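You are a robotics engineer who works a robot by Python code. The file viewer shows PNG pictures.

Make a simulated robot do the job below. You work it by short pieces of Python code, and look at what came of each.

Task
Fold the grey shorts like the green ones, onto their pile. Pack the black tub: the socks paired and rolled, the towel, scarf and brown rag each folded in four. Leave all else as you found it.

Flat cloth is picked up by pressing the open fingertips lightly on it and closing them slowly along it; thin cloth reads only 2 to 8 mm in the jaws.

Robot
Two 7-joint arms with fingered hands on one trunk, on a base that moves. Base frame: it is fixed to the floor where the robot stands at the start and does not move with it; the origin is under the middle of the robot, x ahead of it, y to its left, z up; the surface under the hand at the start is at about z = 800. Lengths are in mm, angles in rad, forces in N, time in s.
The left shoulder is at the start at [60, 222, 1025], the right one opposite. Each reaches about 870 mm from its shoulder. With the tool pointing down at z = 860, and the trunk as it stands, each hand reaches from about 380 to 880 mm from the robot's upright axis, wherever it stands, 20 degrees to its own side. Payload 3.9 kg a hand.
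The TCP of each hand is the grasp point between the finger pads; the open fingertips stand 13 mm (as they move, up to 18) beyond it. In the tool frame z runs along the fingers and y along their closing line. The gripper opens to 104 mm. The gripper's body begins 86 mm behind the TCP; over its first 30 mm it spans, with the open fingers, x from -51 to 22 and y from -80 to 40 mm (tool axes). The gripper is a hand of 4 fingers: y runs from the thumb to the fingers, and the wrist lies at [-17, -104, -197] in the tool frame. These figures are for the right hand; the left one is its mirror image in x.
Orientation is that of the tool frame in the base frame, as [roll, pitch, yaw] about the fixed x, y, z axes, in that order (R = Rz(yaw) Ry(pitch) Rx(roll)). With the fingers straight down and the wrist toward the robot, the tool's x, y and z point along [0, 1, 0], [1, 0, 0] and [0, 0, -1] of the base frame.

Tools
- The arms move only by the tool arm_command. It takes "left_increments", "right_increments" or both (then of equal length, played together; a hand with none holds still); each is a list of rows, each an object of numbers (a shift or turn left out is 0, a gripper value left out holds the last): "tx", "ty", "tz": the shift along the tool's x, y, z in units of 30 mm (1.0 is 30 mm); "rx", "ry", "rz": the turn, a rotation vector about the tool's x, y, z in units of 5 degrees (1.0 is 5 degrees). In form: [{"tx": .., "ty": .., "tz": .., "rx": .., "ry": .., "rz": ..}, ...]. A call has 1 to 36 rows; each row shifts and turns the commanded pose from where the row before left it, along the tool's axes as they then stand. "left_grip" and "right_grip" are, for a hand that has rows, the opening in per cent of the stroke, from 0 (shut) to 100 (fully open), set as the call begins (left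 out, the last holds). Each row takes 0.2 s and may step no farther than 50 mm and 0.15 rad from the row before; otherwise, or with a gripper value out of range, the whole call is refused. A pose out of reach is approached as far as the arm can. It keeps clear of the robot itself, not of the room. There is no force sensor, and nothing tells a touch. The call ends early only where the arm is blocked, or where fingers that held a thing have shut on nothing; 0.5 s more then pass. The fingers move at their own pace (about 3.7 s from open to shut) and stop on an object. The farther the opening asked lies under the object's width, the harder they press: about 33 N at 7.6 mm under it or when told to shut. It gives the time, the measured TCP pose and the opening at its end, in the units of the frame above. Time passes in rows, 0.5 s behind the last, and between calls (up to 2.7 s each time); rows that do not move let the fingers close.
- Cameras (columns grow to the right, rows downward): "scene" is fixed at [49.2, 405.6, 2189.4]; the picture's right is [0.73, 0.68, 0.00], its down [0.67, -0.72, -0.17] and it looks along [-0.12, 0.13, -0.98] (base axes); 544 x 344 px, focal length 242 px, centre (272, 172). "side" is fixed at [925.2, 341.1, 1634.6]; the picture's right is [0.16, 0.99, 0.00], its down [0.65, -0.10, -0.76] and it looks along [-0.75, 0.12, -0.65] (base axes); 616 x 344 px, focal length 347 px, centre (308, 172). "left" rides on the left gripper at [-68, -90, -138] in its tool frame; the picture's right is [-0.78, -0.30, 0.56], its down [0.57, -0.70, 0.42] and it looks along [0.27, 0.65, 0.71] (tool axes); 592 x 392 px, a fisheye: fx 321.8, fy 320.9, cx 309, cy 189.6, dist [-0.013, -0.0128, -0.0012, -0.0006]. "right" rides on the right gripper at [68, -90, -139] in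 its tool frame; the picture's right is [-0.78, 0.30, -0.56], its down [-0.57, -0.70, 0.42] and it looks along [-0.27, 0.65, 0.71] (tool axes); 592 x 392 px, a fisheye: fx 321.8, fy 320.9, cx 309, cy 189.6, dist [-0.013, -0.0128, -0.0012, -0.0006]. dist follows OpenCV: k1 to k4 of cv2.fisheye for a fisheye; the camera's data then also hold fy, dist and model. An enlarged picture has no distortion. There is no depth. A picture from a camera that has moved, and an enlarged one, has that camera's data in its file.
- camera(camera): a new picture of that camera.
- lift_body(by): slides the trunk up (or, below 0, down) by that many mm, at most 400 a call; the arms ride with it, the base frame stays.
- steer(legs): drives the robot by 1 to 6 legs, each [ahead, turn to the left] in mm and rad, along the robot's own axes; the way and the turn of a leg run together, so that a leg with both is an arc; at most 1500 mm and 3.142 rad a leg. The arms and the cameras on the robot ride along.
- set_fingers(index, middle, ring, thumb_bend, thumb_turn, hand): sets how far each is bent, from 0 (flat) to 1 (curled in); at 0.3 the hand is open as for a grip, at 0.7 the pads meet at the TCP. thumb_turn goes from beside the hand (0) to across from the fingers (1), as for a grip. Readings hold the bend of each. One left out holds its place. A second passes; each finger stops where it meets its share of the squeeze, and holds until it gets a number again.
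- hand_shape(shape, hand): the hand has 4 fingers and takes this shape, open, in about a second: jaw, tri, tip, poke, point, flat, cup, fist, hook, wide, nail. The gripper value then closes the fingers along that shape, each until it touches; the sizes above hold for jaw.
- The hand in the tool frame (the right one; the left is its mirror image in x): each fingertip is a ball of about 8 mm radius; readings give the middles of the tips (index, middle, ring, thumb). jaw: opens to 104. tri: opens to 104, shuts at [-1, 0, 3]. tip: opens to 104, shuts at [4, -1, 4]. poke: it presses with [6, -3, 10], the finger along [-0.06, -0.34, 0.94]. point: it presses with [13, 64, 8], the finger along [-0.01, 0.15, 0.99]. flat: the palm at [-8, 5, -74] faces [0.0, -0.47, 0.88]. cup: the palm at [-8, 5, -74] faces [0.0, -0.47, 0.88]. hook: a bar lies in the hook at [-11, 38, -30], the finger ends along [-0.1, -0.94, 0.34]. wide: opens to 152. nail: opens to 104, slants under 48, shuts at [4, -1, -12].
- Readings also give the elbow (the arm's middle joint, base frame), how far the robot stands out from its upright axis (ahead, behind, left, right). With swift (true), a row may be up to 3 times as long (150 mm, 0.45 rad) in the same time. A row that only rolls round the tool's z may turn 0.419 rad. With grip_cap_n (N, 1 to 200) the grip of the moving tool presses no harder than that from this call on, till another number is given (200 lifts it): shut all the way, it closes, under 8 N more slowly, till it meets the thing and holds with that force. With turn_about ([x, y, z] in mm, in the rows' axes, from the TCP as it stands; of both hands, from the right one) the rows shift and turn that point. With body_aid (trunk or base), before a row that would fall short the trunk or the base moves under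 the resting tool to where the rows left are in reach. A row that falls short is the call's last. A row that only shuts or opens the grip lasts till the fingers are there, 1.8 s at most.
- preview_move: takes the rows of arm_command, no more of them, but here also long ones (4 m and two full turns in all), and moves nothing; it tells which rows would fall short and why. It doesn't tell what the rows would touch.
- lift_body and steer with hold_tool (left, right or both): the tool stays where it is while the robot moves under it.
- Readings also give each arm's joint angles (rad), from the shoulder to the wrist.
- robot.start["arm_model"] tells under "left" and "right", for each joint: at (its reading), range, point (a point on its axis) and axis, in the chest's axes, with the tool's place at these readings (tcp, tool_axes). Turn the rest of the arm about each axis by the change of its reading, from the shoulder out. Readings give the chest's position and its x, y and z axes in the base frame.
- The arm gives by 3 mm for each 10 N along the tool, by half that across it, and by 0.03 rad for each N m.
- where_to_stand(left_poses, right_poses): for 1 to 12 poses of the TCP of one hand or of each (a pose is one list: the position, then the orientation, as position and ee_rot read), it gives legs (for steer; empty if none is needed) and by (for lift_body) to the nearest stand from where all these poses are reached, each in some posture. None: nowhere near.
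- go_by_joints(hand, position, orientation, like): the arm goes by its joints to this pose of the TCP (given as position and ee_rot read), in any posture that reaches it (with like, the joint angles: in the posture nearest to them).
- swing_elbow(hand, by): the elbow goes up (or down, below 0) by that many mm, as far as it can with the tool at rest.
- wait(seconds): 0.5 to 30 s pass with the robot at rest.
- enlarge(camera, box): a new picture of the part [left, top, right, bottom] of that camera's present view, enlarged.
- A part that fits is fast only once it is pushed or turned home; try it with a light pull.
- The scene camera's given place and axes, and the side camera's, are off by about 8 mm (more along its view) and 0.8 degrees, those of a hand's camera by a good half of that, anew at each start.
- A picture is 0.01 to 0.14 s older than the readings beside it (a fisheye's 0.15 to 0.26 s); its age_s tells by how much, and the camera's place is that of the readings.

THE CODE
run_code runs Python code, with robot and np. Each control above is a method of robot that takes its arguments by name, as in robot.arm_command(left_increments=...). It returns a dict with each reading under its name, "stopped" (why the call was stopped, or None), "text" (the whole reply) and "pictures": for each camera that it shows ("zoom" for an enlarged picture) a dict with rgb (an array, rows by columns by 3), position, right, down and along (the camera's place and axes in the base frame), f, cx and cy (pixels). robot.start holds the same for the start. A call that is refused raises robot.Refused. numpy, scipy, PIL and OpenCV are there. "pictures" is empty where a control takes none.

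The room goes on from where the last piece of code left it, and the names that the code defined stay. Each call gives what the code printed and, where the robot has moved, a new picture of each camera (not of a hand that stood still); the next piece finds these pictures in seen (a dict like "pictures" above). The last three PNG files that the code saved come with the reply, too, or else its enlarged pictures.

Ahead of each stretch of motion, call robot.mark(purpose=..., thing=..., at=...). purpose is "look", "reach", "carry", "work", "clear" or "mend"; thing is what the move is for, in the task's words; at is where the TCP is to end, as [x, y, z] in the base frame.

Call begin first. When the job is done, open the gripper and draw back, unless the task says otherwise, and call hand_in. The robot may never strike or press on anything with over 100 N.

Request:
begin()

```text
The code runs in /workdir/runs/start0.
t: 0.0
left_position: [343.7, 503.8, 944.4]
left_ee_rot: [3.133, 0.005, 1.572]
left_grip_width: 103.7
left_shape: jaw
left_bend: [0.3, 0.3, 0.3, 0.3, 0.98]
left_fingertips: [[-11.4, 59.2, 3.3], [11.6, 60.0, 3.6], [35.5, 60.0, 0.1], [0.8, -59.6, 0.7]]
left_joint angles: [-0.476, 0.995, 1.107, 2.309, 1.45, -1.667, 0.134]
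left_elbow: [-22.2, 474.1, 905.2]
right_position: [506.1, 36.6, 960.2]
right_ee_rot: [3.138, 0.0, 1.567]
right_grip_width: 103.7
right_shape: jaw
right_bend: [0.3, 0.3, 0.3, 0.3, 0.98]
right_fingertips: [[12.5, 59.1, 2.7], [-11.8, 59.9, 4.4], [-35.1, 59.1, -0.2], [-0.2, -59.4, 1.2]]
right_joint angles: [1.644, 0.796, -1.061, 1.78, -1.946, 1.634, -1.855]
right_elbow: [355.0, -316.1, 1110.2]
trunk travel left (down, up): [-475.0, 465.0]
robot x, y, heading: [-3.5, 0.4, -0.001]
stands out: [580.0, 240.0, 560.0, 380.0]
chest position: [0.2, 0.1, 1022.6]
chest axes: [[1.0, 0.0, -0.0001], [0.0, 1.0, -0.0002], [0.0001, 0.0002, 1.0]]
at 0 s; pictures: scene, right, left, side
```

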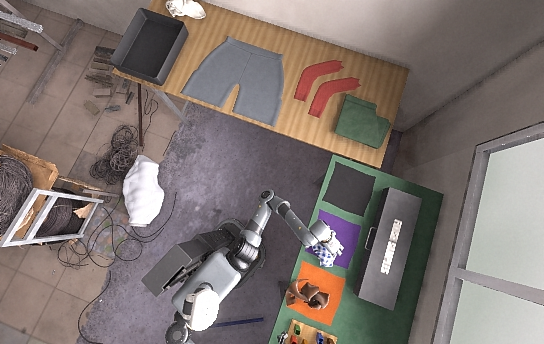

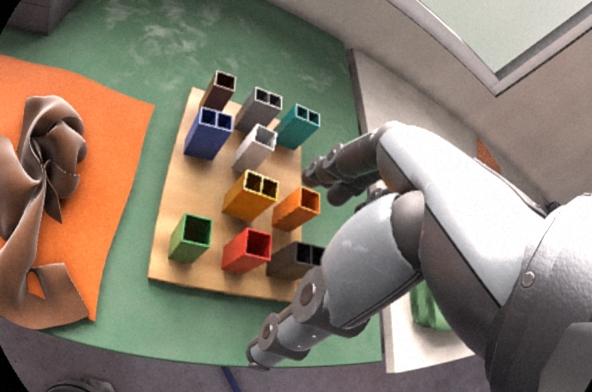

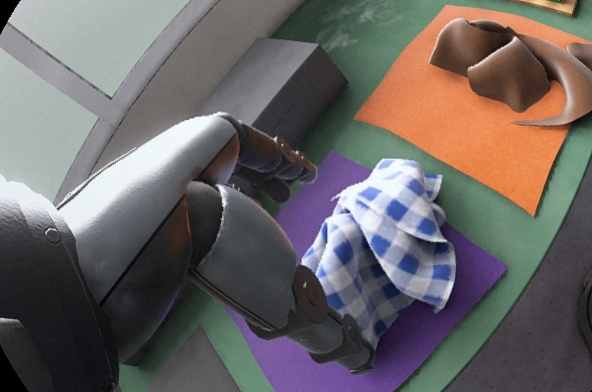

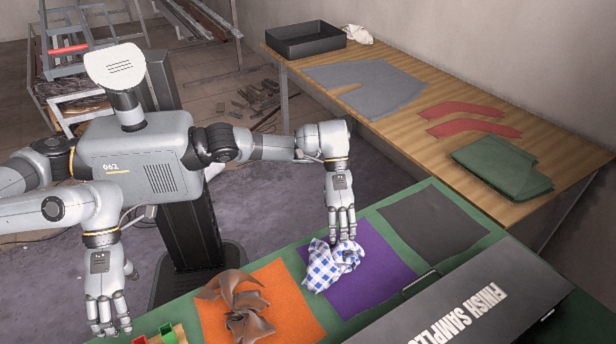

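```python
print(robot.start.keys())
import json
print(robot.start['arm_model'])
from PIL import Image
def save(p,name):
    Image.fromarray(p['rgb']).save(name)
z=robot.enlarge(camera='scene',box=[100,0,260,110]); print(z['text']); save(z['pictures']['zoom'],'a.png')
z=robot.enlarge(camera='scene',box=[260,40,420,180]); save(z['pictures']['zoom'],'b.png')
z=robot.enlarge(camera='scene',box=[260,150,460,344]); save(z['pictures']['zoom'],'c.png')
print({k:v for k,v in z['pictures']['zoom'].items() if k!='rgb'}, z['pictures']['zoom']['rgb'].shape)
```

```text
dict_keys(['stopped', 'text', 't', 'left_position', 'left_ee_rot', 'left_grip_width', 'left_shape', 'left_bend', 'left_fingertips', 'left_joint angles', 'left_elbow', 'right_position', 'right_ee_rot', 'right_grip_width', 'right_shape', 'right_bend', 'right_fingertips', 'right_joint angles', 'right_elbow', 'trunk travel left (down, up)', 'robot x, y, heading', 'stands out', 'chest position', 'chest axes', 'pictures', 'arm_model'])
{'left': {'at': [-0.47578, 0.99397, 1.10654, 2.30907, 1.45107, -1.66679, 0.13352], 'range': [[-1.15192, 2.96706], [-0.40143, 2.56563], [-2.56563, 2.56563], [0.03491, 2.51327], [-2.86234, 2.86234], [-2.00713, 2.00713], [-3.00197, 3.00197]], 'point': [[69.9, 153.4, 0.1], [60.5, 222.2, 2.3], [29.9, 292.8, -37.9], [-21.7, 474.2, -117.1], [62.9, 489.5, -43.6], [237.2, 520.9, 118.0], [270.7, 520.8, 74.3]], 'axis': [[0.0, -0.9553, -0.2957], [0.889, 0.1354, -0.4374], [0.352, -0.8131, 0.4637], [0.6638, -0.1324, -0.7361], [-0.725, 0.1279, -0.6768], [-0.1032, -0.9917, -0.077], [-0.6084, 0.0017, 0.7936]], 'slides': [False, False, False, False, False, False, False], 'tcp': [343.4, 503.6, -77.6], 'tool_axes': [[-0.0025, 1.0, -0.0041], [1.0, 0.0026, 0.0083], [0.0083, -0.0041, -1.0]]}, 'right': {'at': [1.64358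, 0.79639, -1.06064, 1.77971, -1.94569, 1.63363, -1.85528], 'range': [[-1.15192, 2.96706], [-0.40143, 2.56563], [-2.56563, 2.56563], [0.03491, 2.51327], [-2.86234, 2.86234], [-2.00713, 2.00713], [-3.00197, 3.00197]], 'point': [[69.9, -153.7, 0.1], [90.4, -216.7, 21.1], [166.4, -254.5, 38.6], [355.3, -316.4, 87.4], [403.8, -219.3, 118.9], [400.5, 20.0, 134.2], [433.8, 19.9, 90.4]], 'axis': [[0.0, -0.9554, 0.2954], [0.0728, -0.2946, -0.9529], [0.877, -0.4361, 0.2018], [-0.2954, -0.1582, 0.9422], [0.1889, 0.9571, 0.2199], [-0.7633, 0.284, -0.5804], [0.6048, -0.002, -0.7964]], 'slides': [False, False, False, False, False, False, False], 'tcp': [505.8, 36.5, -62.0], 'tool_axes': [[0.0039, 1.0, 0.0005], [1.0, -0.0039, 0.0038], [0.0038, 0.0005, -1.0]]}}
3.13 times; it has an f, cx and cy of its own
{'position': array([  49.2,  405.6, 2189.4]), 'right': array([0.7324, 0.6809, 0.    ]), 'down': array([ 0.6705, -0.7212, -0.1739]), 'along': array([-0.1184,  0.1274, -0.9848]), 'f': 429.3, 'cx': 116.0, 'cy': 39.0, 'age_s': 0.093} (344, 544, 3)
at 0 s; pictures: a.png, b.png, c.png
```

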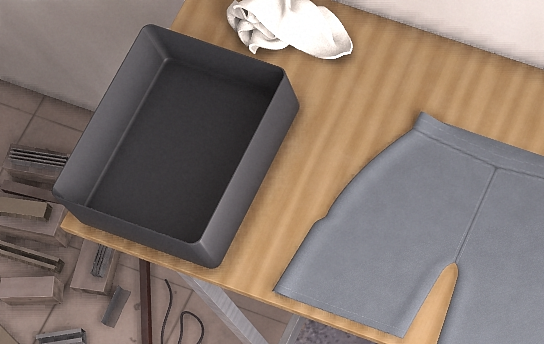

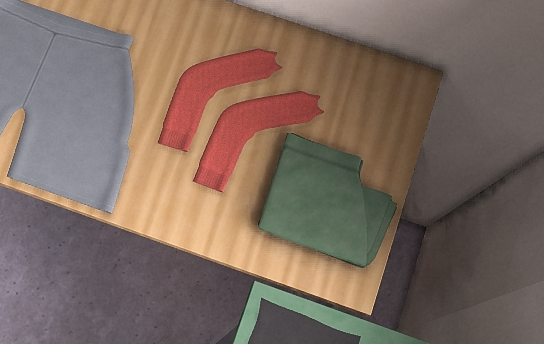

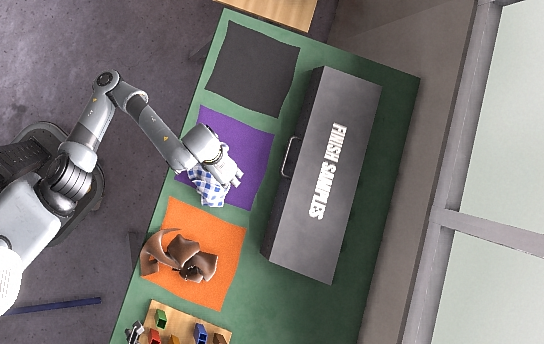

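```python
z=robot.enlarge(camera='side',box=[250,10,400,90]); save(z['pictures']['zoom'],'a.png')
z=robot.enlarge(camera='side',box=[270,170,510,310]); save(z['pictures']['zoom'],'b.png')
z=robot.enlarge(camera='side',box=[170,240,350,344]); save(z['pictures']['zoom'],'c.png')
```

```text
at 0 s; pictures: a.png, b.png, c.png
```

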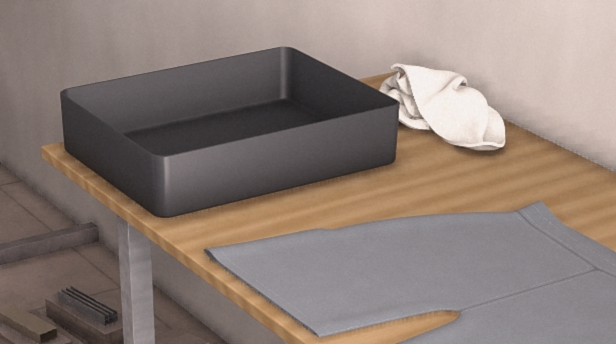

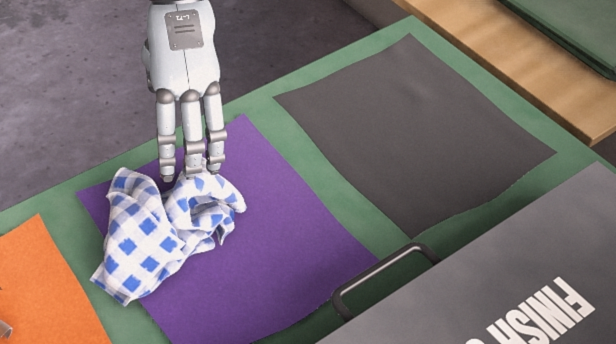

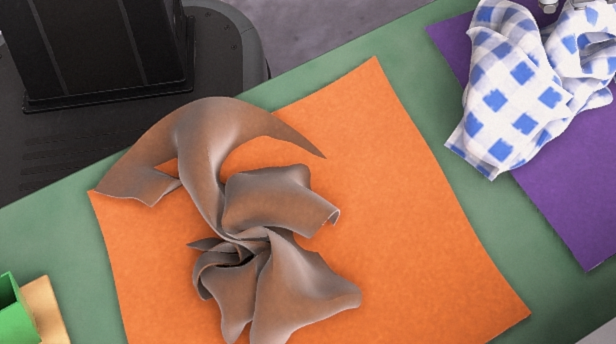

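```python
z=robot.enlarge(camera='side',box=[440,125,570,210]); save(z['pictures']['zoom'],'a.png')
z=robot.enlarge(camera='scene',box=[320,85,410,155]); save(z['pictures']['zoom'],'b.png')
z=robot.enlarge(camera='side',box=[290,45,530,150]); save(z['pictures']['zoom'],'c.png')
```

```text
at 0 s; pictures: a.png, b.png, c.png
```

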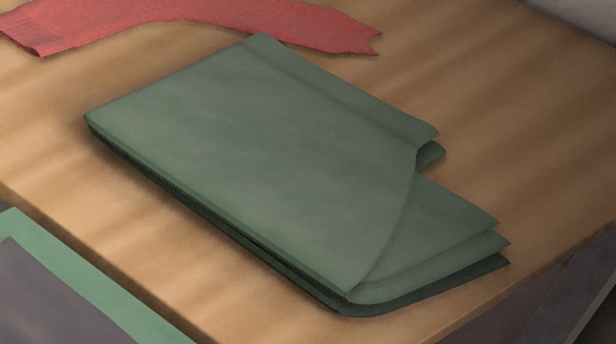

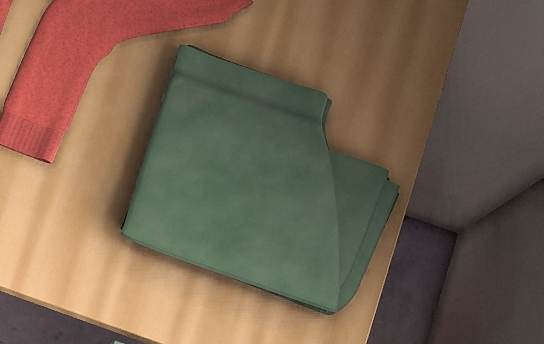

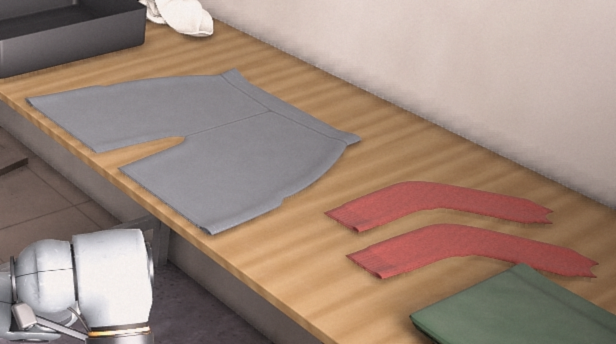

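```python
z=robot.enlarge(camera='right',box=[340,220,520,392]); save(z['pictures']['zoom'],'a.png')
z=robot.enlarge(camera='right',box=[340,20,580,220]); save(z['pictures']['zoom'],'b.png')
z=robot.enlarge(camera='right',box=[0,50,190,340]); save(z['pictures']['zoom'],'c.png')
```

```text
at 0 s; pictures: a.png, b.png, c.png
```

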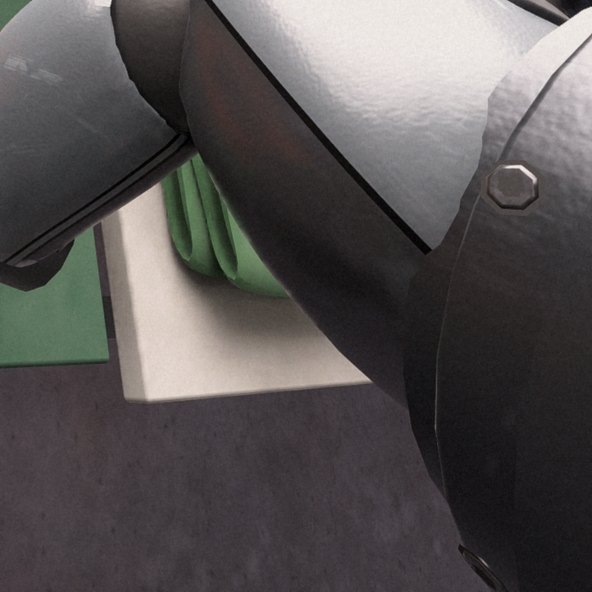

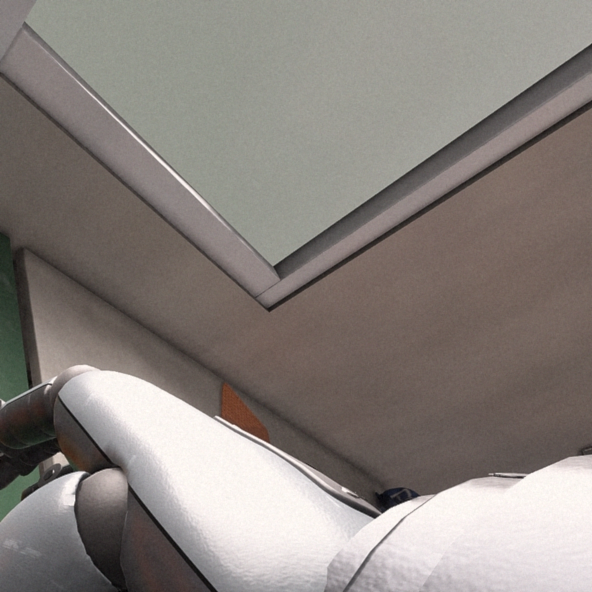

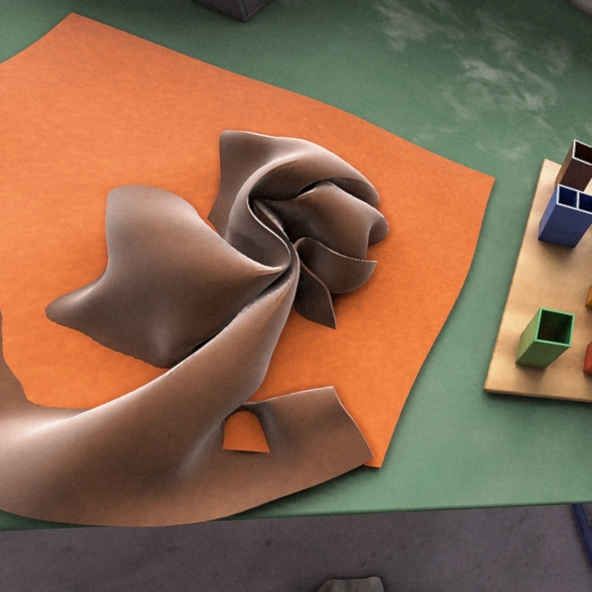

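```python
z=robot.enlarge(camera='left',box=[270,130,520,392]); save(z['pictures']['zoom'],'a.png')
z=robot.enlarge(camera='left',box=[350,0,592,220]); save(z['pictures']['zoom'],'b.png')
z=robot.enlarge(camera='side',box=[335,18,385,52]); save(z['pictures']['zoom'],'c.png')
```

```text
at 0 s; pictures: a.png, b.png, c.png
```

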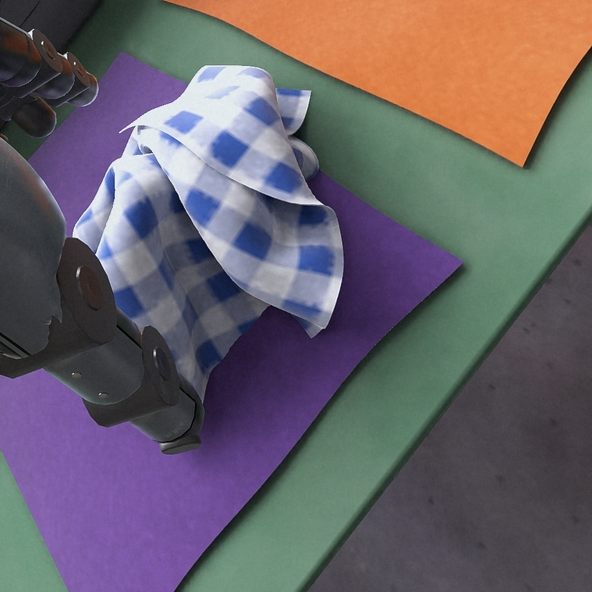

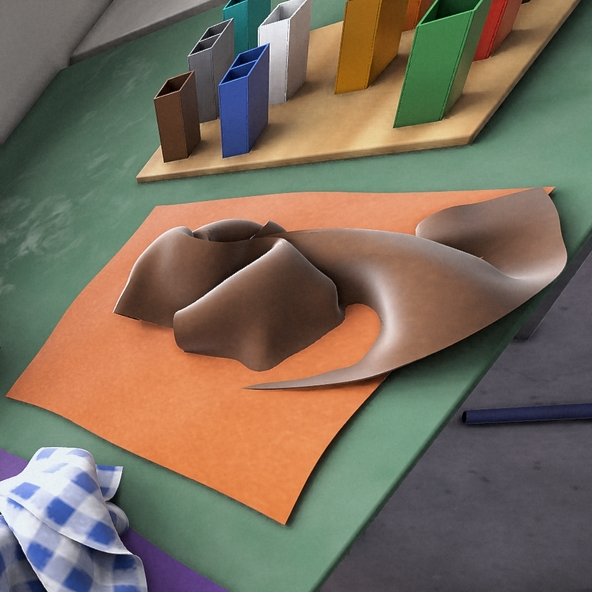

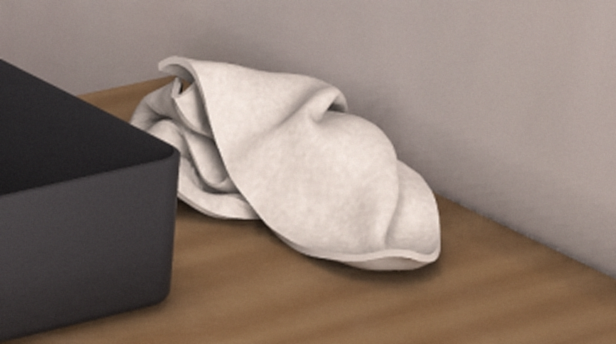

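```python
z=robot.enlarge(camera='side',box=[370,175,500,270]); save(z['pictures']['zoom'],'a.png')
z=robot.enlarge(camera='left',box=[100,310,260,392]); save(z['pictures']['zoom'],'b.png')
z=robot.enlarge(camera='left',box=[480,90,580,190]); save(z['pictures']['zoom'],'c.png')
S=robot.start['pictures']
for n,pts in {'scene':[(350,190),(340,225),(330,275),(305,290),(240,80),(360,120),(150,50),(180,8),(215,275)],'side':[(435,225),(385,265),(290,320),(245,320),(365,85),(500,170),(358,33),(130,140)],'left':[(200,370),(420,330),(440,130),(470,60)]}.items():
    for u,v in pts: print(n,(u,v),S[n]['rgb'][v-2:v+3,u-2:u+3].reshape(-1,3).mean(0).round())
```

```text
scene (350, 190) [72. 68. 70.]
scene (340, 225) [126.  85. 164.]
scene (330, 275) [227. 127.  72.]
scene (305, 290) [77. 51. 40.]
scene (240, 80) [125. 126. 134.]
scene (360, 120) [76. 92. 76.]
scene (150, 50) [55. 53. 55.]
scene (180, 8) [252. 249. 246.]
scene (215, 275) [180. 182. 191.]
side (435, 225) [82. 76. 77.]
side (385, 265) [104.  72. 130.]
side (290, 320) [217. 108.  54.]
side (245, 320) [96. 74. 66.]
side (365, 85) [122. 119. 123.]
side (500, 170) [85. 93. 80.]
side (358, 33) [230. 216. 208.]
side (130, 140) [191. 191. 197.]
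left (200, 370) [93. 91. 93.]
left (420, 330) [57. 38. 81.]
left (440, 130) [241. 140.  85.]
left (470, 60) [102.  73.  60.]
at 0 s; pictures: a.png, b.png, c.png
```

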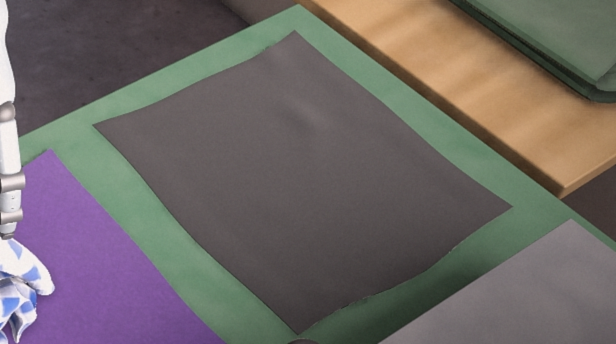

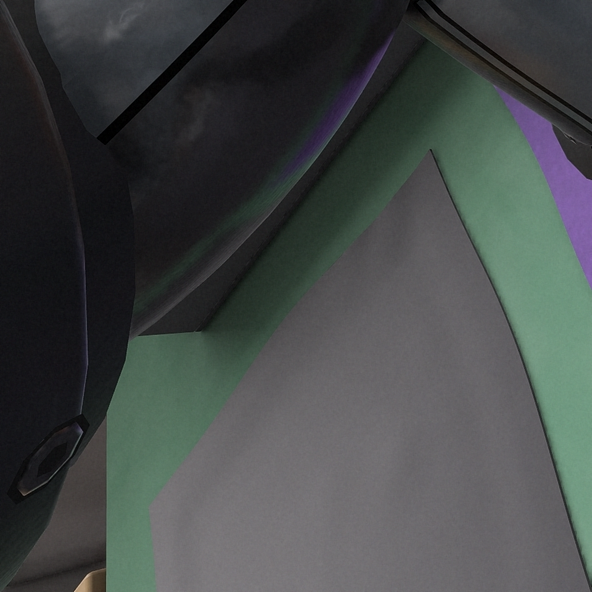

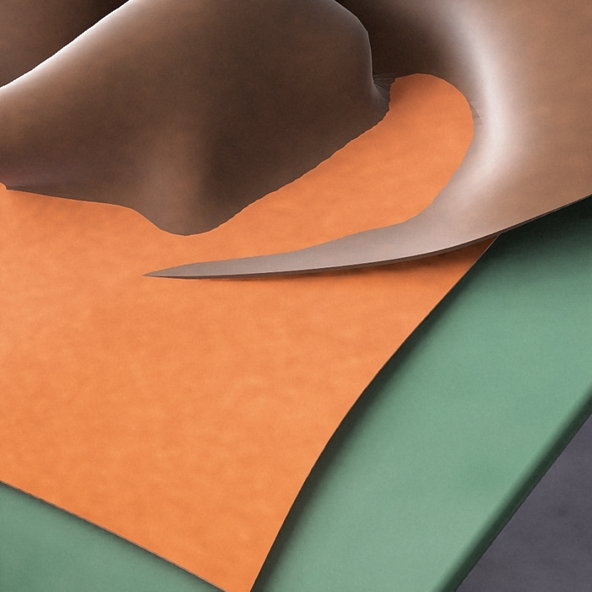

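```python
import cv2
from scipy.spatial.transform import Rotation as Rot
def ray(p,u,v):
    if p.get('model')=='fisheye' or 'dist' in p:
        K=np.array([[p['f'],0,p['cx']],[0,p.get('fy',p['f']),p['cy']],[0,0,1.]])
        xy=cv2.fisheye.undistortPoints(np.array([[[u,v]]],float),K,np.array(p['dist'],float).reshape(4,1))[0,0]
        x,y=xy
    else:
        x=(u-p['cx'])/p['f']; y=(v-p['cy'])/p['f']
    d=np.array(p['right'])*x+np.array(p['down'])*y+np.array(p['along'])
    return np.array(p['position'],float),d/np.linalg.norm(d)
def hit(p,u,v,z=800):
    o,d=ray(p,u,v); return o+d*(z-o[2])/d[2]
def proj(p,P):
    P=np.atleast_2d(np.array(P,float))-np.array(p['position'])
    x=P@np.array(p['right']); y=P@np.array(p['down']); z=P@np.array(p['along'])
    if 'dist' in p:
        r=np.hypot(x,y); th=np.arctan2(r,z); k=p['dist']
        td=th*(1+k[0]*th**2+k[1]*th**4+k[2]*th**6+k[3]*th**8)
        s=td/np.maximum(r,1e-9)
        return np.stack([p['cx']+p['f']*x*s,p['cy']+p.get('fy',p['f'])*y*s],1)
    return np.stack([p['cx']+p['f']*x/z,p['cy']+p['f']*y/z],1)
def tri(*obs):
    A=np.zeros((3,3));b=np.zeros(3);L=[]
    for p,u,v in obs:
        o,d=ray(p,u,v);M=np.eye(3)-np.outer(d,d);A+=M;b+=M@o;L.append((o,M))
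    X=np.linalg.solve(A,b); return X,[round(float(np.linalg.norm(M@(X-o))),1) for o,M in L]
print({k:v for k,v in S['right'].items() if k!='rgb'})
r=robot.wait(seconds=2)
for n in ['scene','side','left','right']:
    p=robot.camera(camera=n)['pictures'][n]
    d=np.abs(cv2.GaussianBlur(p['rgb'].astype(float),(5,5),0)-cv2.GaussianBlur(S[n]['rgb'].astype(float),(5,5),0)).max(2)
    print(n,d.max(),(d>20).sum())
np.set_printoptions(precision=1,suppress=True)
for n,uv in dict(tableFL=(112,68),tableFR=(381,168),tableBR=(410,68),benchFL=(333,154),benchBL=(443,194),g1=(335,162),g2=(375,177),g3=(364,216),g4=(322,201),p1=(319,210),p2=(361,226),o1=(303,261),o2=(346,277),o3=(332,326)).items(): print(n,hit(S['scene'],*uv))
for n,uv in dict(w1=(387,371),w2=(352,48),br=(487,152),gr=(425,320)).items(): print(n,hit(S['right'],*uv))
```

```text
{'position': array([ 414.6,  104.1, 1098.8]), 'right': array([ 0.2918, -0.7773,  0.5574]), 'down': array([-0.7022, -0.5697, -0.427 ]), 'along': array([ 0.6495, -0.2668, -0.7121]), 'f': 321.8, 'cx': 309.0, 'cy': 189.6, 'fy': 320.9, 'dist': array([-0.013 , -0.0128, -0.0012, -0.0006]), 'model': 'fisheye', 'age_s': 0.22}
scene 22.59765625 1
side 11.421875 0
left 23.69140625 4221
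right 36.171875 18
tableFL [-1310.2   386.1   800. ]
tableFR [ 332.6 1036.5  800. ]
tableBR [  66.1 1665.6  800. ]
benchFL [ 72.5 909.7 800. ]
benchBL [ 687.7 1159.3  800. ]
g1 [112.4 880.8 800. ]
g2 [340.2 971.  800. ]
g3 [434.4 754.3 800. ]
g4 [205.6 656.6 800. ]
p1 [226.3 606.6 800. ]
p2 [457.  699.9 800. ]
o1 [343.1 338.6 800. ]
o2 [568.5 435.4 800. ]
o3 [670.2 199.4 800. ]
w1 [ 511.7 -203.   800. ]
w2 [1131.9   29.2  800. ]
br [1314.4 -554.8  800. ]
gr [ 611.  -263.8  800. ]
at 2 s; pictures: scene, side
```

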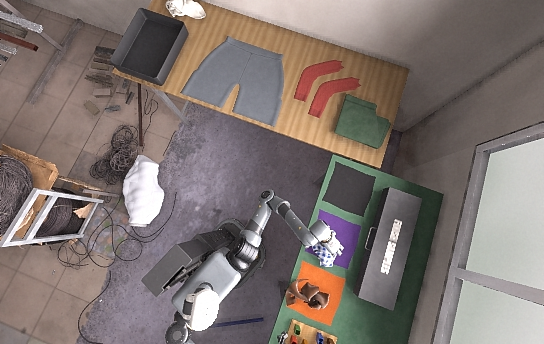

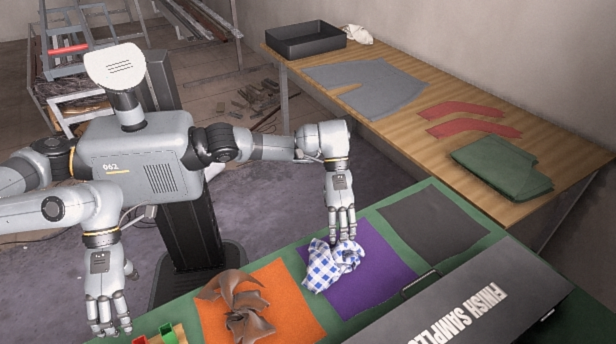

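```python
z=robot.enlarge(camera='right',box=[455,120,525,190]); save(z['pictures']['zoom'],'a.png')
z=robot.enlarge(camera='scene',box=[270,250,360,335]); save(z['pictures']['zoom'],'b.png')
z=robot.enlarge(camera='scene',box=[295,155,385,275]); save(z['pictures']['zoom'],'c.png')
```

```text
at 2 s; pictures: a.png, b.png, c.png
```

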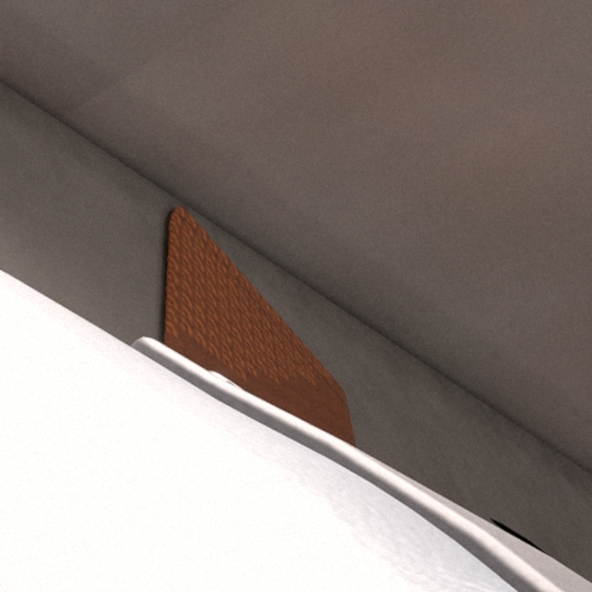

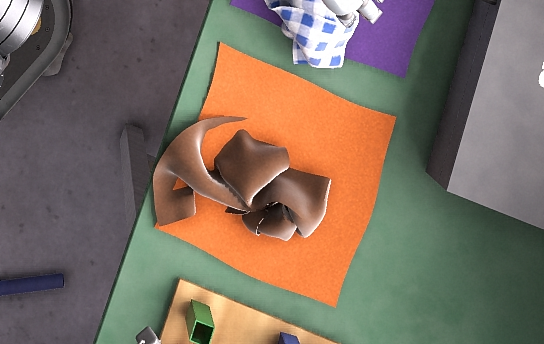

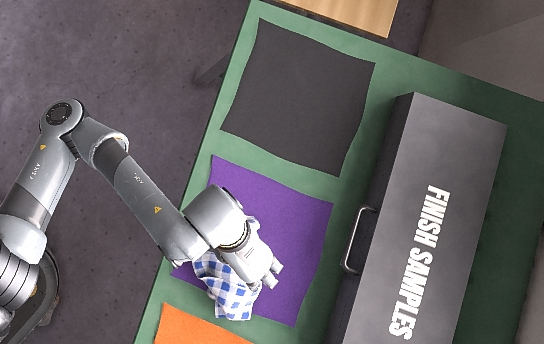

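```python
def zoom(cam,box,name=None):
    p=robot.enlarge(camera=cam,box=[int(b) for b in box])['pictures']['zoom']
    if name: save(p,name)
    return p
Z1=zoom('scene',[170,25,300,135],'a.png')
Z2=zoom('side',[295,50,440,130],'b.png')
Z3=zoom('scene',[285,50,415,175],'c.png')
```

```text
at 2 s; pictures: a.png, b.png, c.png
```

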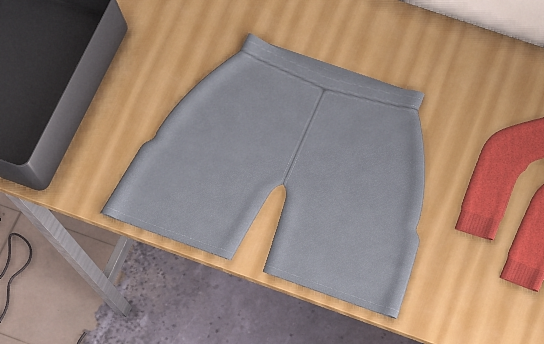

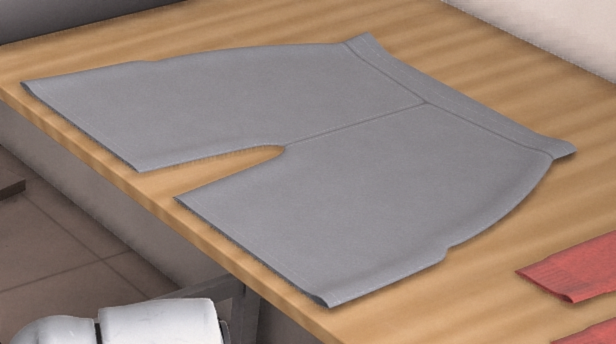

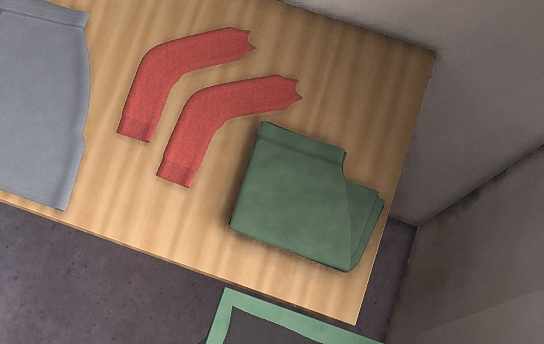

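```python
Z4=zoom('side',[410,90,616,235],'a.png')
Z5=zoom('side',[255,10,385,80],'b.png')
Z6=zoom('scene',[100,0,215,95],'c.png')
```

```text
at 2 s; pictures: a.png, b.png, c.png
```

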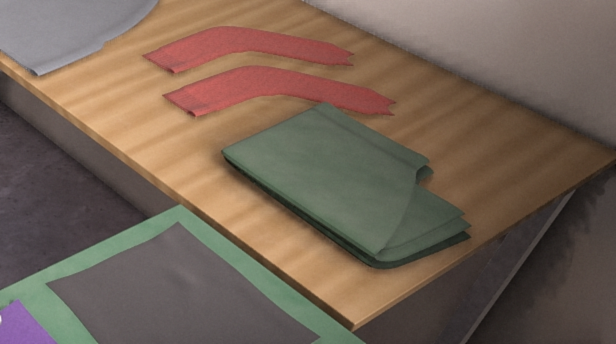

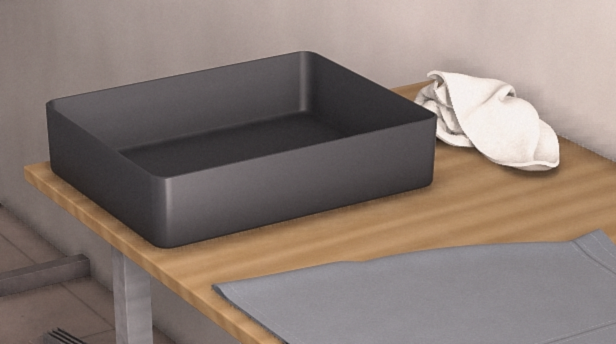

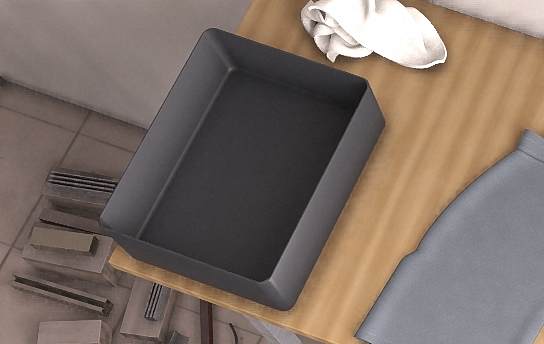

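```python
pairs={
'hemLo':((Z1,101,213),(Z2,21,83)),
'hemLi':((Z1,231,259),(Z2,139,172)),
'hemRi':((Z1,264,271),(Z2,175,198)),
'hemRo':((Z1,396,318),(Z2,330,307)),
'crotch':((Z1,282,184),(Z2,285,149)),
'waistL':((Z1,248,34),(Z2,369,32)),
'waistR':((Z1,424,94),(Z2,576,148)),
'seam':((Z1,324,90),(Z2,426,103)),
'tabFR':((Z3,355,324),(Z4,353,326)),
'tabFL':((Z6,110,261),(Z5,24,167)),
'benchFL':((Z3,226,288),(Z4,181,204)),
'greyc':((Z3,233,306),(Z4,178,222)),
'pileFL':((Z3,230,226),(Z4,221,151)),
'pileBL':((Z3,262,122),(Z4,323,102)),
'pileBR':((Z3,344,149),(Z4,429,159)),
'pileLeg':((Z3,379,192),(Z4,464,213)),
'sockA1':((Z3,117,133),(Z4,143,55)),
'sockA2':((Z3,148,142),(Z4,174,73)),
'sockB1':((Z3,156,175),(Z4,163,95)),
'sockB2':((Z3,188,187),(Z4,196,116)),
'tubFR':((Z6,270,282),(Z5,165,178)),
'tubFL':((Z6,101,224),(Z5,48,102)),
'tubBL':((Z6,208,29),(Z5,305,52)),
'tubBR':((Z6,367,80),(Z5,436,115)),
}
PT={}
for k,o in pairs.items():
    X,e=tri(*o); PT[k]=X; print(k,X,e)
```

```text
hemLo [-851.1  571.9  827.1] [12.9, 12.9]
hemLi [-602.2  676.   820.9] [11.4, 11.4]
hemRi [-539.3  703.5  818.3] [12.6, 12.6]
hemRo [-287.4  806.7  820.7] [13.1, 13.1]
crotch [-642.8  860.5  813.9] [14.4, 14.4]
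waistL [-912.2 1047.3  834.6] [18.8, 18.8]
waistR [-564.8 1191.6  825.5] [15.1, 15.1]
seam [-720.9 1063.9  820.4] [15.2, 15.2]
tabFR [ 331.7 1042.5  804.5] [10.0, 10.0]
tabFL [-1260.2   381.7   824.7] [10.2, 10.2]
benchFL [ 80.  915.4 813.9] [12.5, 12.5]
greyc [116.1 895.2 813.2] [11.9, 11.9]
pileFL [  -2.3 1014.2  839.1] [11.4, 11.4]
pileBL [-104.4 1247.7  836. ] [13.6, 13.6]
pileBR [  67.9 1320.   837.7] [14.2, 14.2]
pileLeg [ 184.9 1295.1  833.4] [12.9, 12.9]
sockA1 [-325.4 1020.5  818.7] [14.5, 14.5]
sockA2 [-261.4 1053.4  815.5] [15.2, 15.2]
sockB1 [-197.6 1006.   815.2] [13.8, 13.8]
sockB2 [-127.3 1033.6  815.7] [14.8, 14.8]
tubFR [-962.1  534.3  912.2] [11.5, 11.5]
tubFL [-1233.3   417.7   915.3] [11.3, 11.3]
tubBL [-1383.2   777.8   911.6] [12.3, 12.3]
tubBR [-1118.1   894.6   909.6] [13.4, 13.4]
at 2 s; pictures: none, as the robot has not moved
```

```python
def pose(r,h):
    return np.array(r[h+'_position'],float), Rot.from_euler('xyz',r[h+'_ee_rot']).as_matrix()
def tips(r,h):
    p,R=pose(r,h); return p+np.array(r[h+'_fingertips'])@R.T
def mark(p,P,name,col=(255,0,0)):
    im=p['rgb'].copy()
    for u,v in proj(p,P):
        cv2.circle(im,(int(round(u)),int(round(v))),3,col,1)
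    Image.fromarray(im).save(name)
r0=robot.start
T=np.vstack([tips(r0,'left'),tips(r0,'right')]); print(T)
Z7=zoom('side',[310,205,380,255]); mark(Z7,T,'a.png')
Z8=zoom('side',[70,290,150,344]); mark(Z8,T,'b.png')
Z9=zoom('scene',[305,225,360,270]); mark(Z9,T,'c.png')
print(proj(Z7,T[:4]),proj(Z8,T[4:]),proj(Z9,T[:4]))
```

```text
[[402.9 492.5 941.7]
 [403.7 515.5 941.3]
 [403.7 539.4 944.6]
 [284.1 504.5 943.2]
 [565.3  48.9 957.7]
 [566.   24.6 956. ]
 [565.1   1.3 960.6]
 [446.7  36.6 958.8]]
[[235.6 249. ]
 [298.2 243.3]
 [363.1 228.8]
 [200.7   5.9]] [[438.  264.3]
 [355.7 281.9]
 [269.8 284.5]
 [476.2 -71.1]] [[301.1 199.7]
 [324.8 173.4]
 [349.9 146. ]
 [175.   57.3]]
at 2 s; pictures: a.png, b.png, c.png
```

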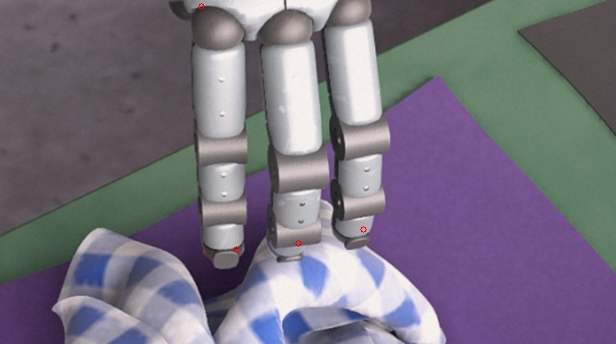

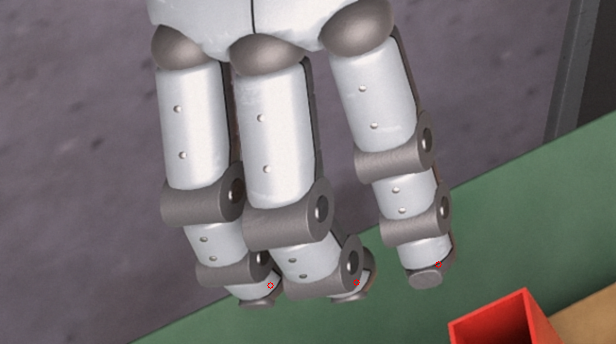

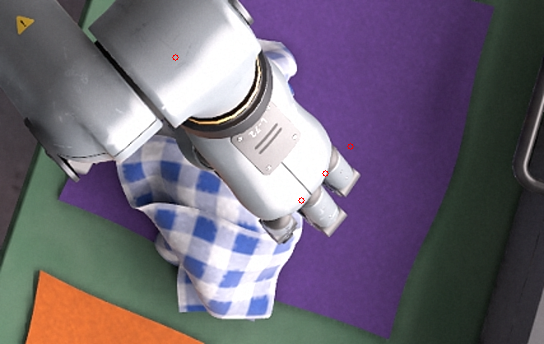

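```python
from scipy.optimize import least_squares
La=zoom('left',[350,0,592,220]);Lb=zoom('left',[270,130,520,392]);Lc=zoom('left',[100,310,260,392]);Ra=zoom('right',[0,50,190,340])
Sa=zoom('scene',[270,250,360,335]);Sb=zoom('scene',[295,155,385,275])
Da=zoom('side',[370,175,500,270]);Db=zoom('side',[170,240,350,344]);Dc=zoom('side',[270,170,510,310])
OBS={}
for k,o in pairs.items(): OBS[k]=[('scene',)+o[0],('side',)+o[1]]
OBS.update({
'oFL':[('left',La,286,524),('left',Lb,526,167),('scene',Sa,220,41),('side',Db,376,56)],
'oBL':[('left',La,7,397),('right',Ra,73,12),('scene',Sa,396,117),('side',Db,531,314)],
'oBR':[('left',La,156,206),('right',Ra,494,178),('scene',Sa,336,306)],
'oFR':[('left',La,554,187),('right',Ra,381,467),('scene',Sa,154,227),('side',Db,88,191)],
'pFR':[('left',Lb,464,264),('scene',Sb,171,274),('side',Db,426,27)],
'pBR':[('left',Lb,122,52),('scene',Sb,294,327),('side',Db,587,270)],
'pFL':[('scene',Sb,212,155),('side',Da,51,149)],
'pBL':[('scene',Sb,334,203),('side',Dc,379,263)],
'gFL':[('scene',Sb,260,17),('side',Da,295,30)],
'gBL':[('scene',Sb,376,63),('side',Da,513,206),('left',Lc,149,511)],
'gBR':[('scene',Sb,339,177),('left',Lc,431,149)],
'gFR':[('scene',Sb,219,129),('side',Da,93,125)],
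'brdFL':[('right',Ra,485,388),('scene',Sa,180,279),('side',Db,46,274),('left',La,470,138)],
})
KNOWN=[('side',Z7,224,250,T[0]),('side',Z7,288,245,T[1]),('side',Z7,355,230,T[2]),('side',Z8,426,265,T[4]),('side',Z8,346,282,T[5]),('side',Z8,257,288,T[6])]
def corr(p,d):
    q=dict(p); R=Rot.from_rotvec(d[:3]).as_matrix()
    for k in('right','down','along'): q[k]=R@np.array(p[k],float)
    q['position']=np.array(p['position'],float)+d[3:]
    return q
cams=['scene','side','left','right']; names=list(OBS)
planeA=['hemLo','hemLi','hemRi','hemRo','crotch','waistL','waistR','sockA1','sockA2','sockB1','sockB2']
def res(x):
    C={c:x[6*i:6*i+6] for i,c in enumerate(cams)}; X=dict(zip(names,x[24:].reshape(-1,3))); out=[]
    for c in cams:
        s=1 if c in('scene','side') else .6
        out+=list(C[c][:3]/(0.012*s))+list(C[c][3:]/(8*s))
    for k in names:
        for c,p,u,v in OBS[k]:
            o,d=ray(corr(p,C[c]),u,v); w=X[k]-o
            out+=list(np.cross(w,d)/(0.0015*np.linalg.norm(w)+.5))
    for c,p,u,v,P in KNOWN:
        o,d=ray(corr(p,C[c]),u,v); out+=list(np.cross(P-o,d)/5)
    za=np.array([X[k][2] for k in planeA]); out+=list((za-za.mean())/3)
    zb=np.array([X[k][2] for k in names if k[0] in 'opg' and len(k)==3]); out+=list((zb-zb.mean())/2)
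    out.append((X['tabFR'][2]-X['tabFL'][2])/2)
    zt=np.array([X[k][2] for k in names if k.startswith('tub')]); out+=list((zt-zt.mean())/3)
    return np.array(out)
x0=np.concatenate([np.zeros(24)]+[tri(*[o[1:] for o in OBS[k]])[0] for k in names])
sol=least_squares(res,x0,loss='soft_l1',x_scale=np.r_[np.tile([.01]*3+[8]*3,4),np.ones(len(x0)-24)*5])
CAL={c:sol.x[6*i:6*i+6] for i,c in enumerate(cams)}
for c in cams: print(c,np.degrees(CAL[c][:3]).round(2),CAL[c][3:])
PT=dict(zip(names,sol.x[24:].reshape(-1,3)))
for k in names: print(k,PT[k],tri(*[(corr(p,CAL[c]),u,v) for c,p,u,v in OBS[k]])[1])
```

```text
scene [ 0.9  0.5 -0.1] [1.  0.7 7.6]
side [ 0.  -0.2  0.2] [-4.5  3.3 -3.7]
left [ 0.   0.2 -0.3] [-0.5  3.4  0.9]
right [-0.  -0.1  0.2] [-2.2  0.8  5. ]
hemLo [-893.3  587.8  798.6] [0.5, 0.5]
hemLi [-632.5  693.8  798.2] [1.1, 1.1]
hemRi [-566.5  721.4  797.8] [0.1, 0.1]
hemRo [-309.6  827.1  799.4] [0.7, 0.7]
crotch [-671.9  881.2  796.8] [0.7, 0.7]
waistL [-967.9 1081.8  799.6] [3.4, 3.4]
waistR [-600.8 1226.4  799.6] [0.4, 0.4]
seam [-759.9 1093.9  795.8] [0.0, 0.0]
tabFR [ 322.5 1065.   790.2] [1.7, 1.7]
tabFL [-1322.7   392.4   790.2] [1.9, 1.9]
benchFL [ 67.2 936.  798.6] [0.5, 0.5]
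greyc [104.  915.3 798.1] [0.1, 0.1]
pileFL [ -16.9 1036.8  824.1] [1.3, 1.3]
pileBL [-122.5 1276.6  820.5] [0.7, 0.7]
pileBR [  53.4 1349.5  823.8] [0.2, 0.2]
pileLeg [ 172.8 1323.4  820. ] [0.6, 0.6]
sockA1 [-349.2 1046.   798.8] [0.7, 0.7]
sockA2 [-282.5 1078.6  798.1] [1.5, 1.5]
sockB1 [-216.8 1029.7  798.2] [0.5, 0.5]
sockB2 [-145.4 1058.   798.6] [1.6, 1.6]
tubFR [-1011.6   549.    882.3] [0.2, 0.2]
tubFL [-1297.2   428.7   881.9] [0.3, 0.3]
tubBL [-1455.2   802.2   881.2] [2.0, 2.0]
tubBR [-1176.3   921.9   881.5] [1.1, 1.1]
oFL [327.4 359.7 798.8] [0.4, 0.5, 0.0, 0.2]
oBL [564.7 447.9 798.6] [0.5, 0.4, 0.4, 0.4]
oBR [653.3 215.4 799. ] [0.9, 1.2, 1.3]
oFR [418.1 126.3 798.9] [0.3, 0.3, 0.5, 0.6]
pFR [304.2 406.7 798.8] [0.4, 0.6, 0.3]
pBR [540.8 494.5 799.8] [0.2, 0.6, 0.7]
pFL [215.  636.7 798.8] [2.3, 2.3]
pBL [451.4 725.  798.9] [1.0, 1.0]
gFL [102.9 915.9 798.8] [0.0, 0.0]
gBL [ 338.  1004.5  798.8] [0.9, 0.7, 0.9]
gBR [428.7 772.1 798.9] [0.7, 0.7]
gFR [192.  683.3 798.4] [0.7, 0.7]
brdFL [482.9 104.1 801.9] [0.5, 0.7, 1.8, 1.0]
at 2 s; pictures: 044_zoom.png, 045_zoom.png, 046_zoom.png
```

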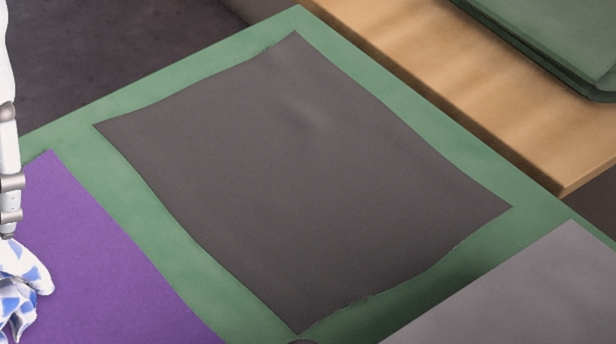

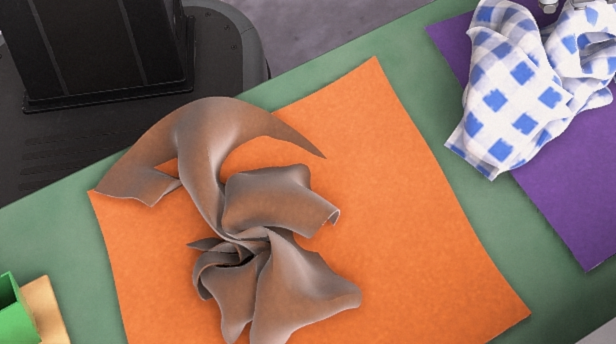

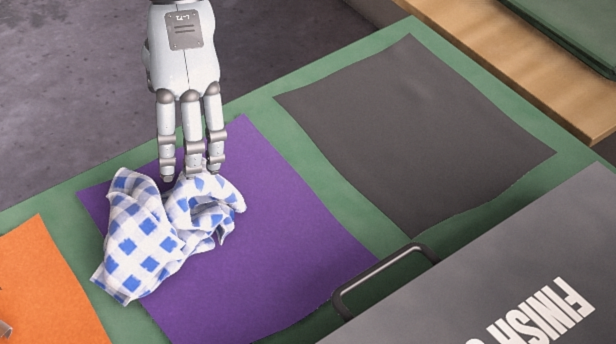

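```python
TH=np.radians(22.2)
RW=Rot.from_euler('z',TH).as_matrix()   # room -> base
def W2B(p): return np.array(p,float)@RW.T
def B2W(p): return np.array(p,float)@RW
def cz(cam,box): return corr(zoom(cam,box),CAL[cam])
def top(cam,a0,a1,b0,b1,z=798,s=1.5,name=None,grid=50,p=None,pts=None):
    A,B=np.meshgrid(np.arange(a0,a1,1/s),np.arange(b1,b0,-1/s))
    P=W2B(np.stack([A.ravel(),B.ravel(),np.full(A.size,z)],1))
    if p is None:
        base=corr(robot.camera(camera=cam)['pictures'][cam],CAL[cam])
        uv=proj(base,P); H,Wd=base['rgb'].shape[:2]
        box=[max(0,uv[:,0].min()-2),max(0,uv[:,1].min()-2),min(Wd,uv[:,0].max()+2),min(H,uv[:,1].max()+2)]
        p=cz(cam,box)
    uv=proj(p,P).astype(np.float32)
    im=cv2.remap(p['rgb'],uv[:,0].reshape(A.shape),uv[:,1].reshape(A.shape),cv2.INTER_CUBIC)
    if grid:
        ov=im.copy()
        for a in range(int(np.ceil(a0/grid))*grid,int(a1),grid):
            x=int(round((a-a0)*s)); cv2.line(ov,(x,0),(x,im.shape[0]),(0,255,255),1)
        for b in range(int(np.ceil(b0/grid))*grid,int(b1),grid):
            y=int(round((b1-b)*s)); cv2.line(ov,(0,y),(im.shape[1],y),(0,255,255),1)
        im=cv2.addWeighted(ov,.25,im,.75,0)
        for a in range(int(np.ceil(a0/grid))*grid,int(a1),grid):
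            cv2.putText(im,str(a),(int((a-a0)*s)-14,12),0,.38,(255,255,0),1,cv2.LINE_AA)
        for b in range(int(np.ceil(b0/grid))*grid,int(b1),grid):
            cv2.putText(im,str(b),(0,int((b1-b)*s)+4),0,.38,(255,255,0),1,cv2.LINE_AA)
    if pts is not None:
        for q in pts: cv2.circle(im,(int((q[0]-a0)*s),int((b1-q[1])*s)),3,(255,0,255),-1)
    if name: Image.fromarray(im).save(name)
    return im
for k in names: print(k,B2W(PT[k]))
top('scene',-700,120,820,1480,s=1.2,name='a.png')
top('scene',60,740,820,1480,s=1.4,name='b.png')
top('scene',340,740,900,1300,z=823,s=2.2,name='c.png');
```

```text
hemLo [-605.   881.7  798.6]
hemLi [-323.5  881.4  798.2]
hemRi [-252.   882.   797.8]
hemRo [ 25.9 882.8 799.4]
crotch [-289.1 1069.8  796.8]
waistL [-487.4 1367.4  799.6]
waistR [ -92.8 1362.5  799.6]
seam [-290.3 1300.   795.8]
tabFR [701.  864.2 790.2]
tabFL [-1076.4   863.1   790.2]
benchFL [415.9 841.3 798.6]
greyc [442.1 808.1 798.1]
pileFL [376.1 966.3 824.1]
pileBL [ 369.  1228.2  820.5]
pileBR [ 559.4 1229.3  823.8]
pileLeg [ 660. 1160.  820.]
sockA1 [  71.9 1100.4  798.8]
sockA2 [ 146.  1105.3  798.1]
sockB1 [ 188.4 1035.3  798.2]
sockB2 [ 265.2 1034.5  798.6]
tubFR [-729.1  890.5  882.3]
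tubFL [-1039.1   887.    881.9]
tubBL [-1044.2  1292.6   881.2]
tubBR [-740.8 1298.   881.5]
oFL [439.  209.3 798.8]
oBL [692.  201.3 798.6]
oBR [686.3 -47.4 799. ]
oFR [434.8 -41.1 798.9]
pFR [435.3 261.6 798.8]
pBR [687.6 253.5 799.8]
pFL [439.6 508.2 798.8]
pBL [691.9 500.7 798.9]
gFL [441.3 809.2 798.8]
gBL [692.5 802.3 798.8]
gBR [688.7 552.9 798.9]
gFR [436.  560.1 798.4]
brdFL [486.5 -86.1 801.9]
at 2 s; pictures: a.png, b.png, c.png
```

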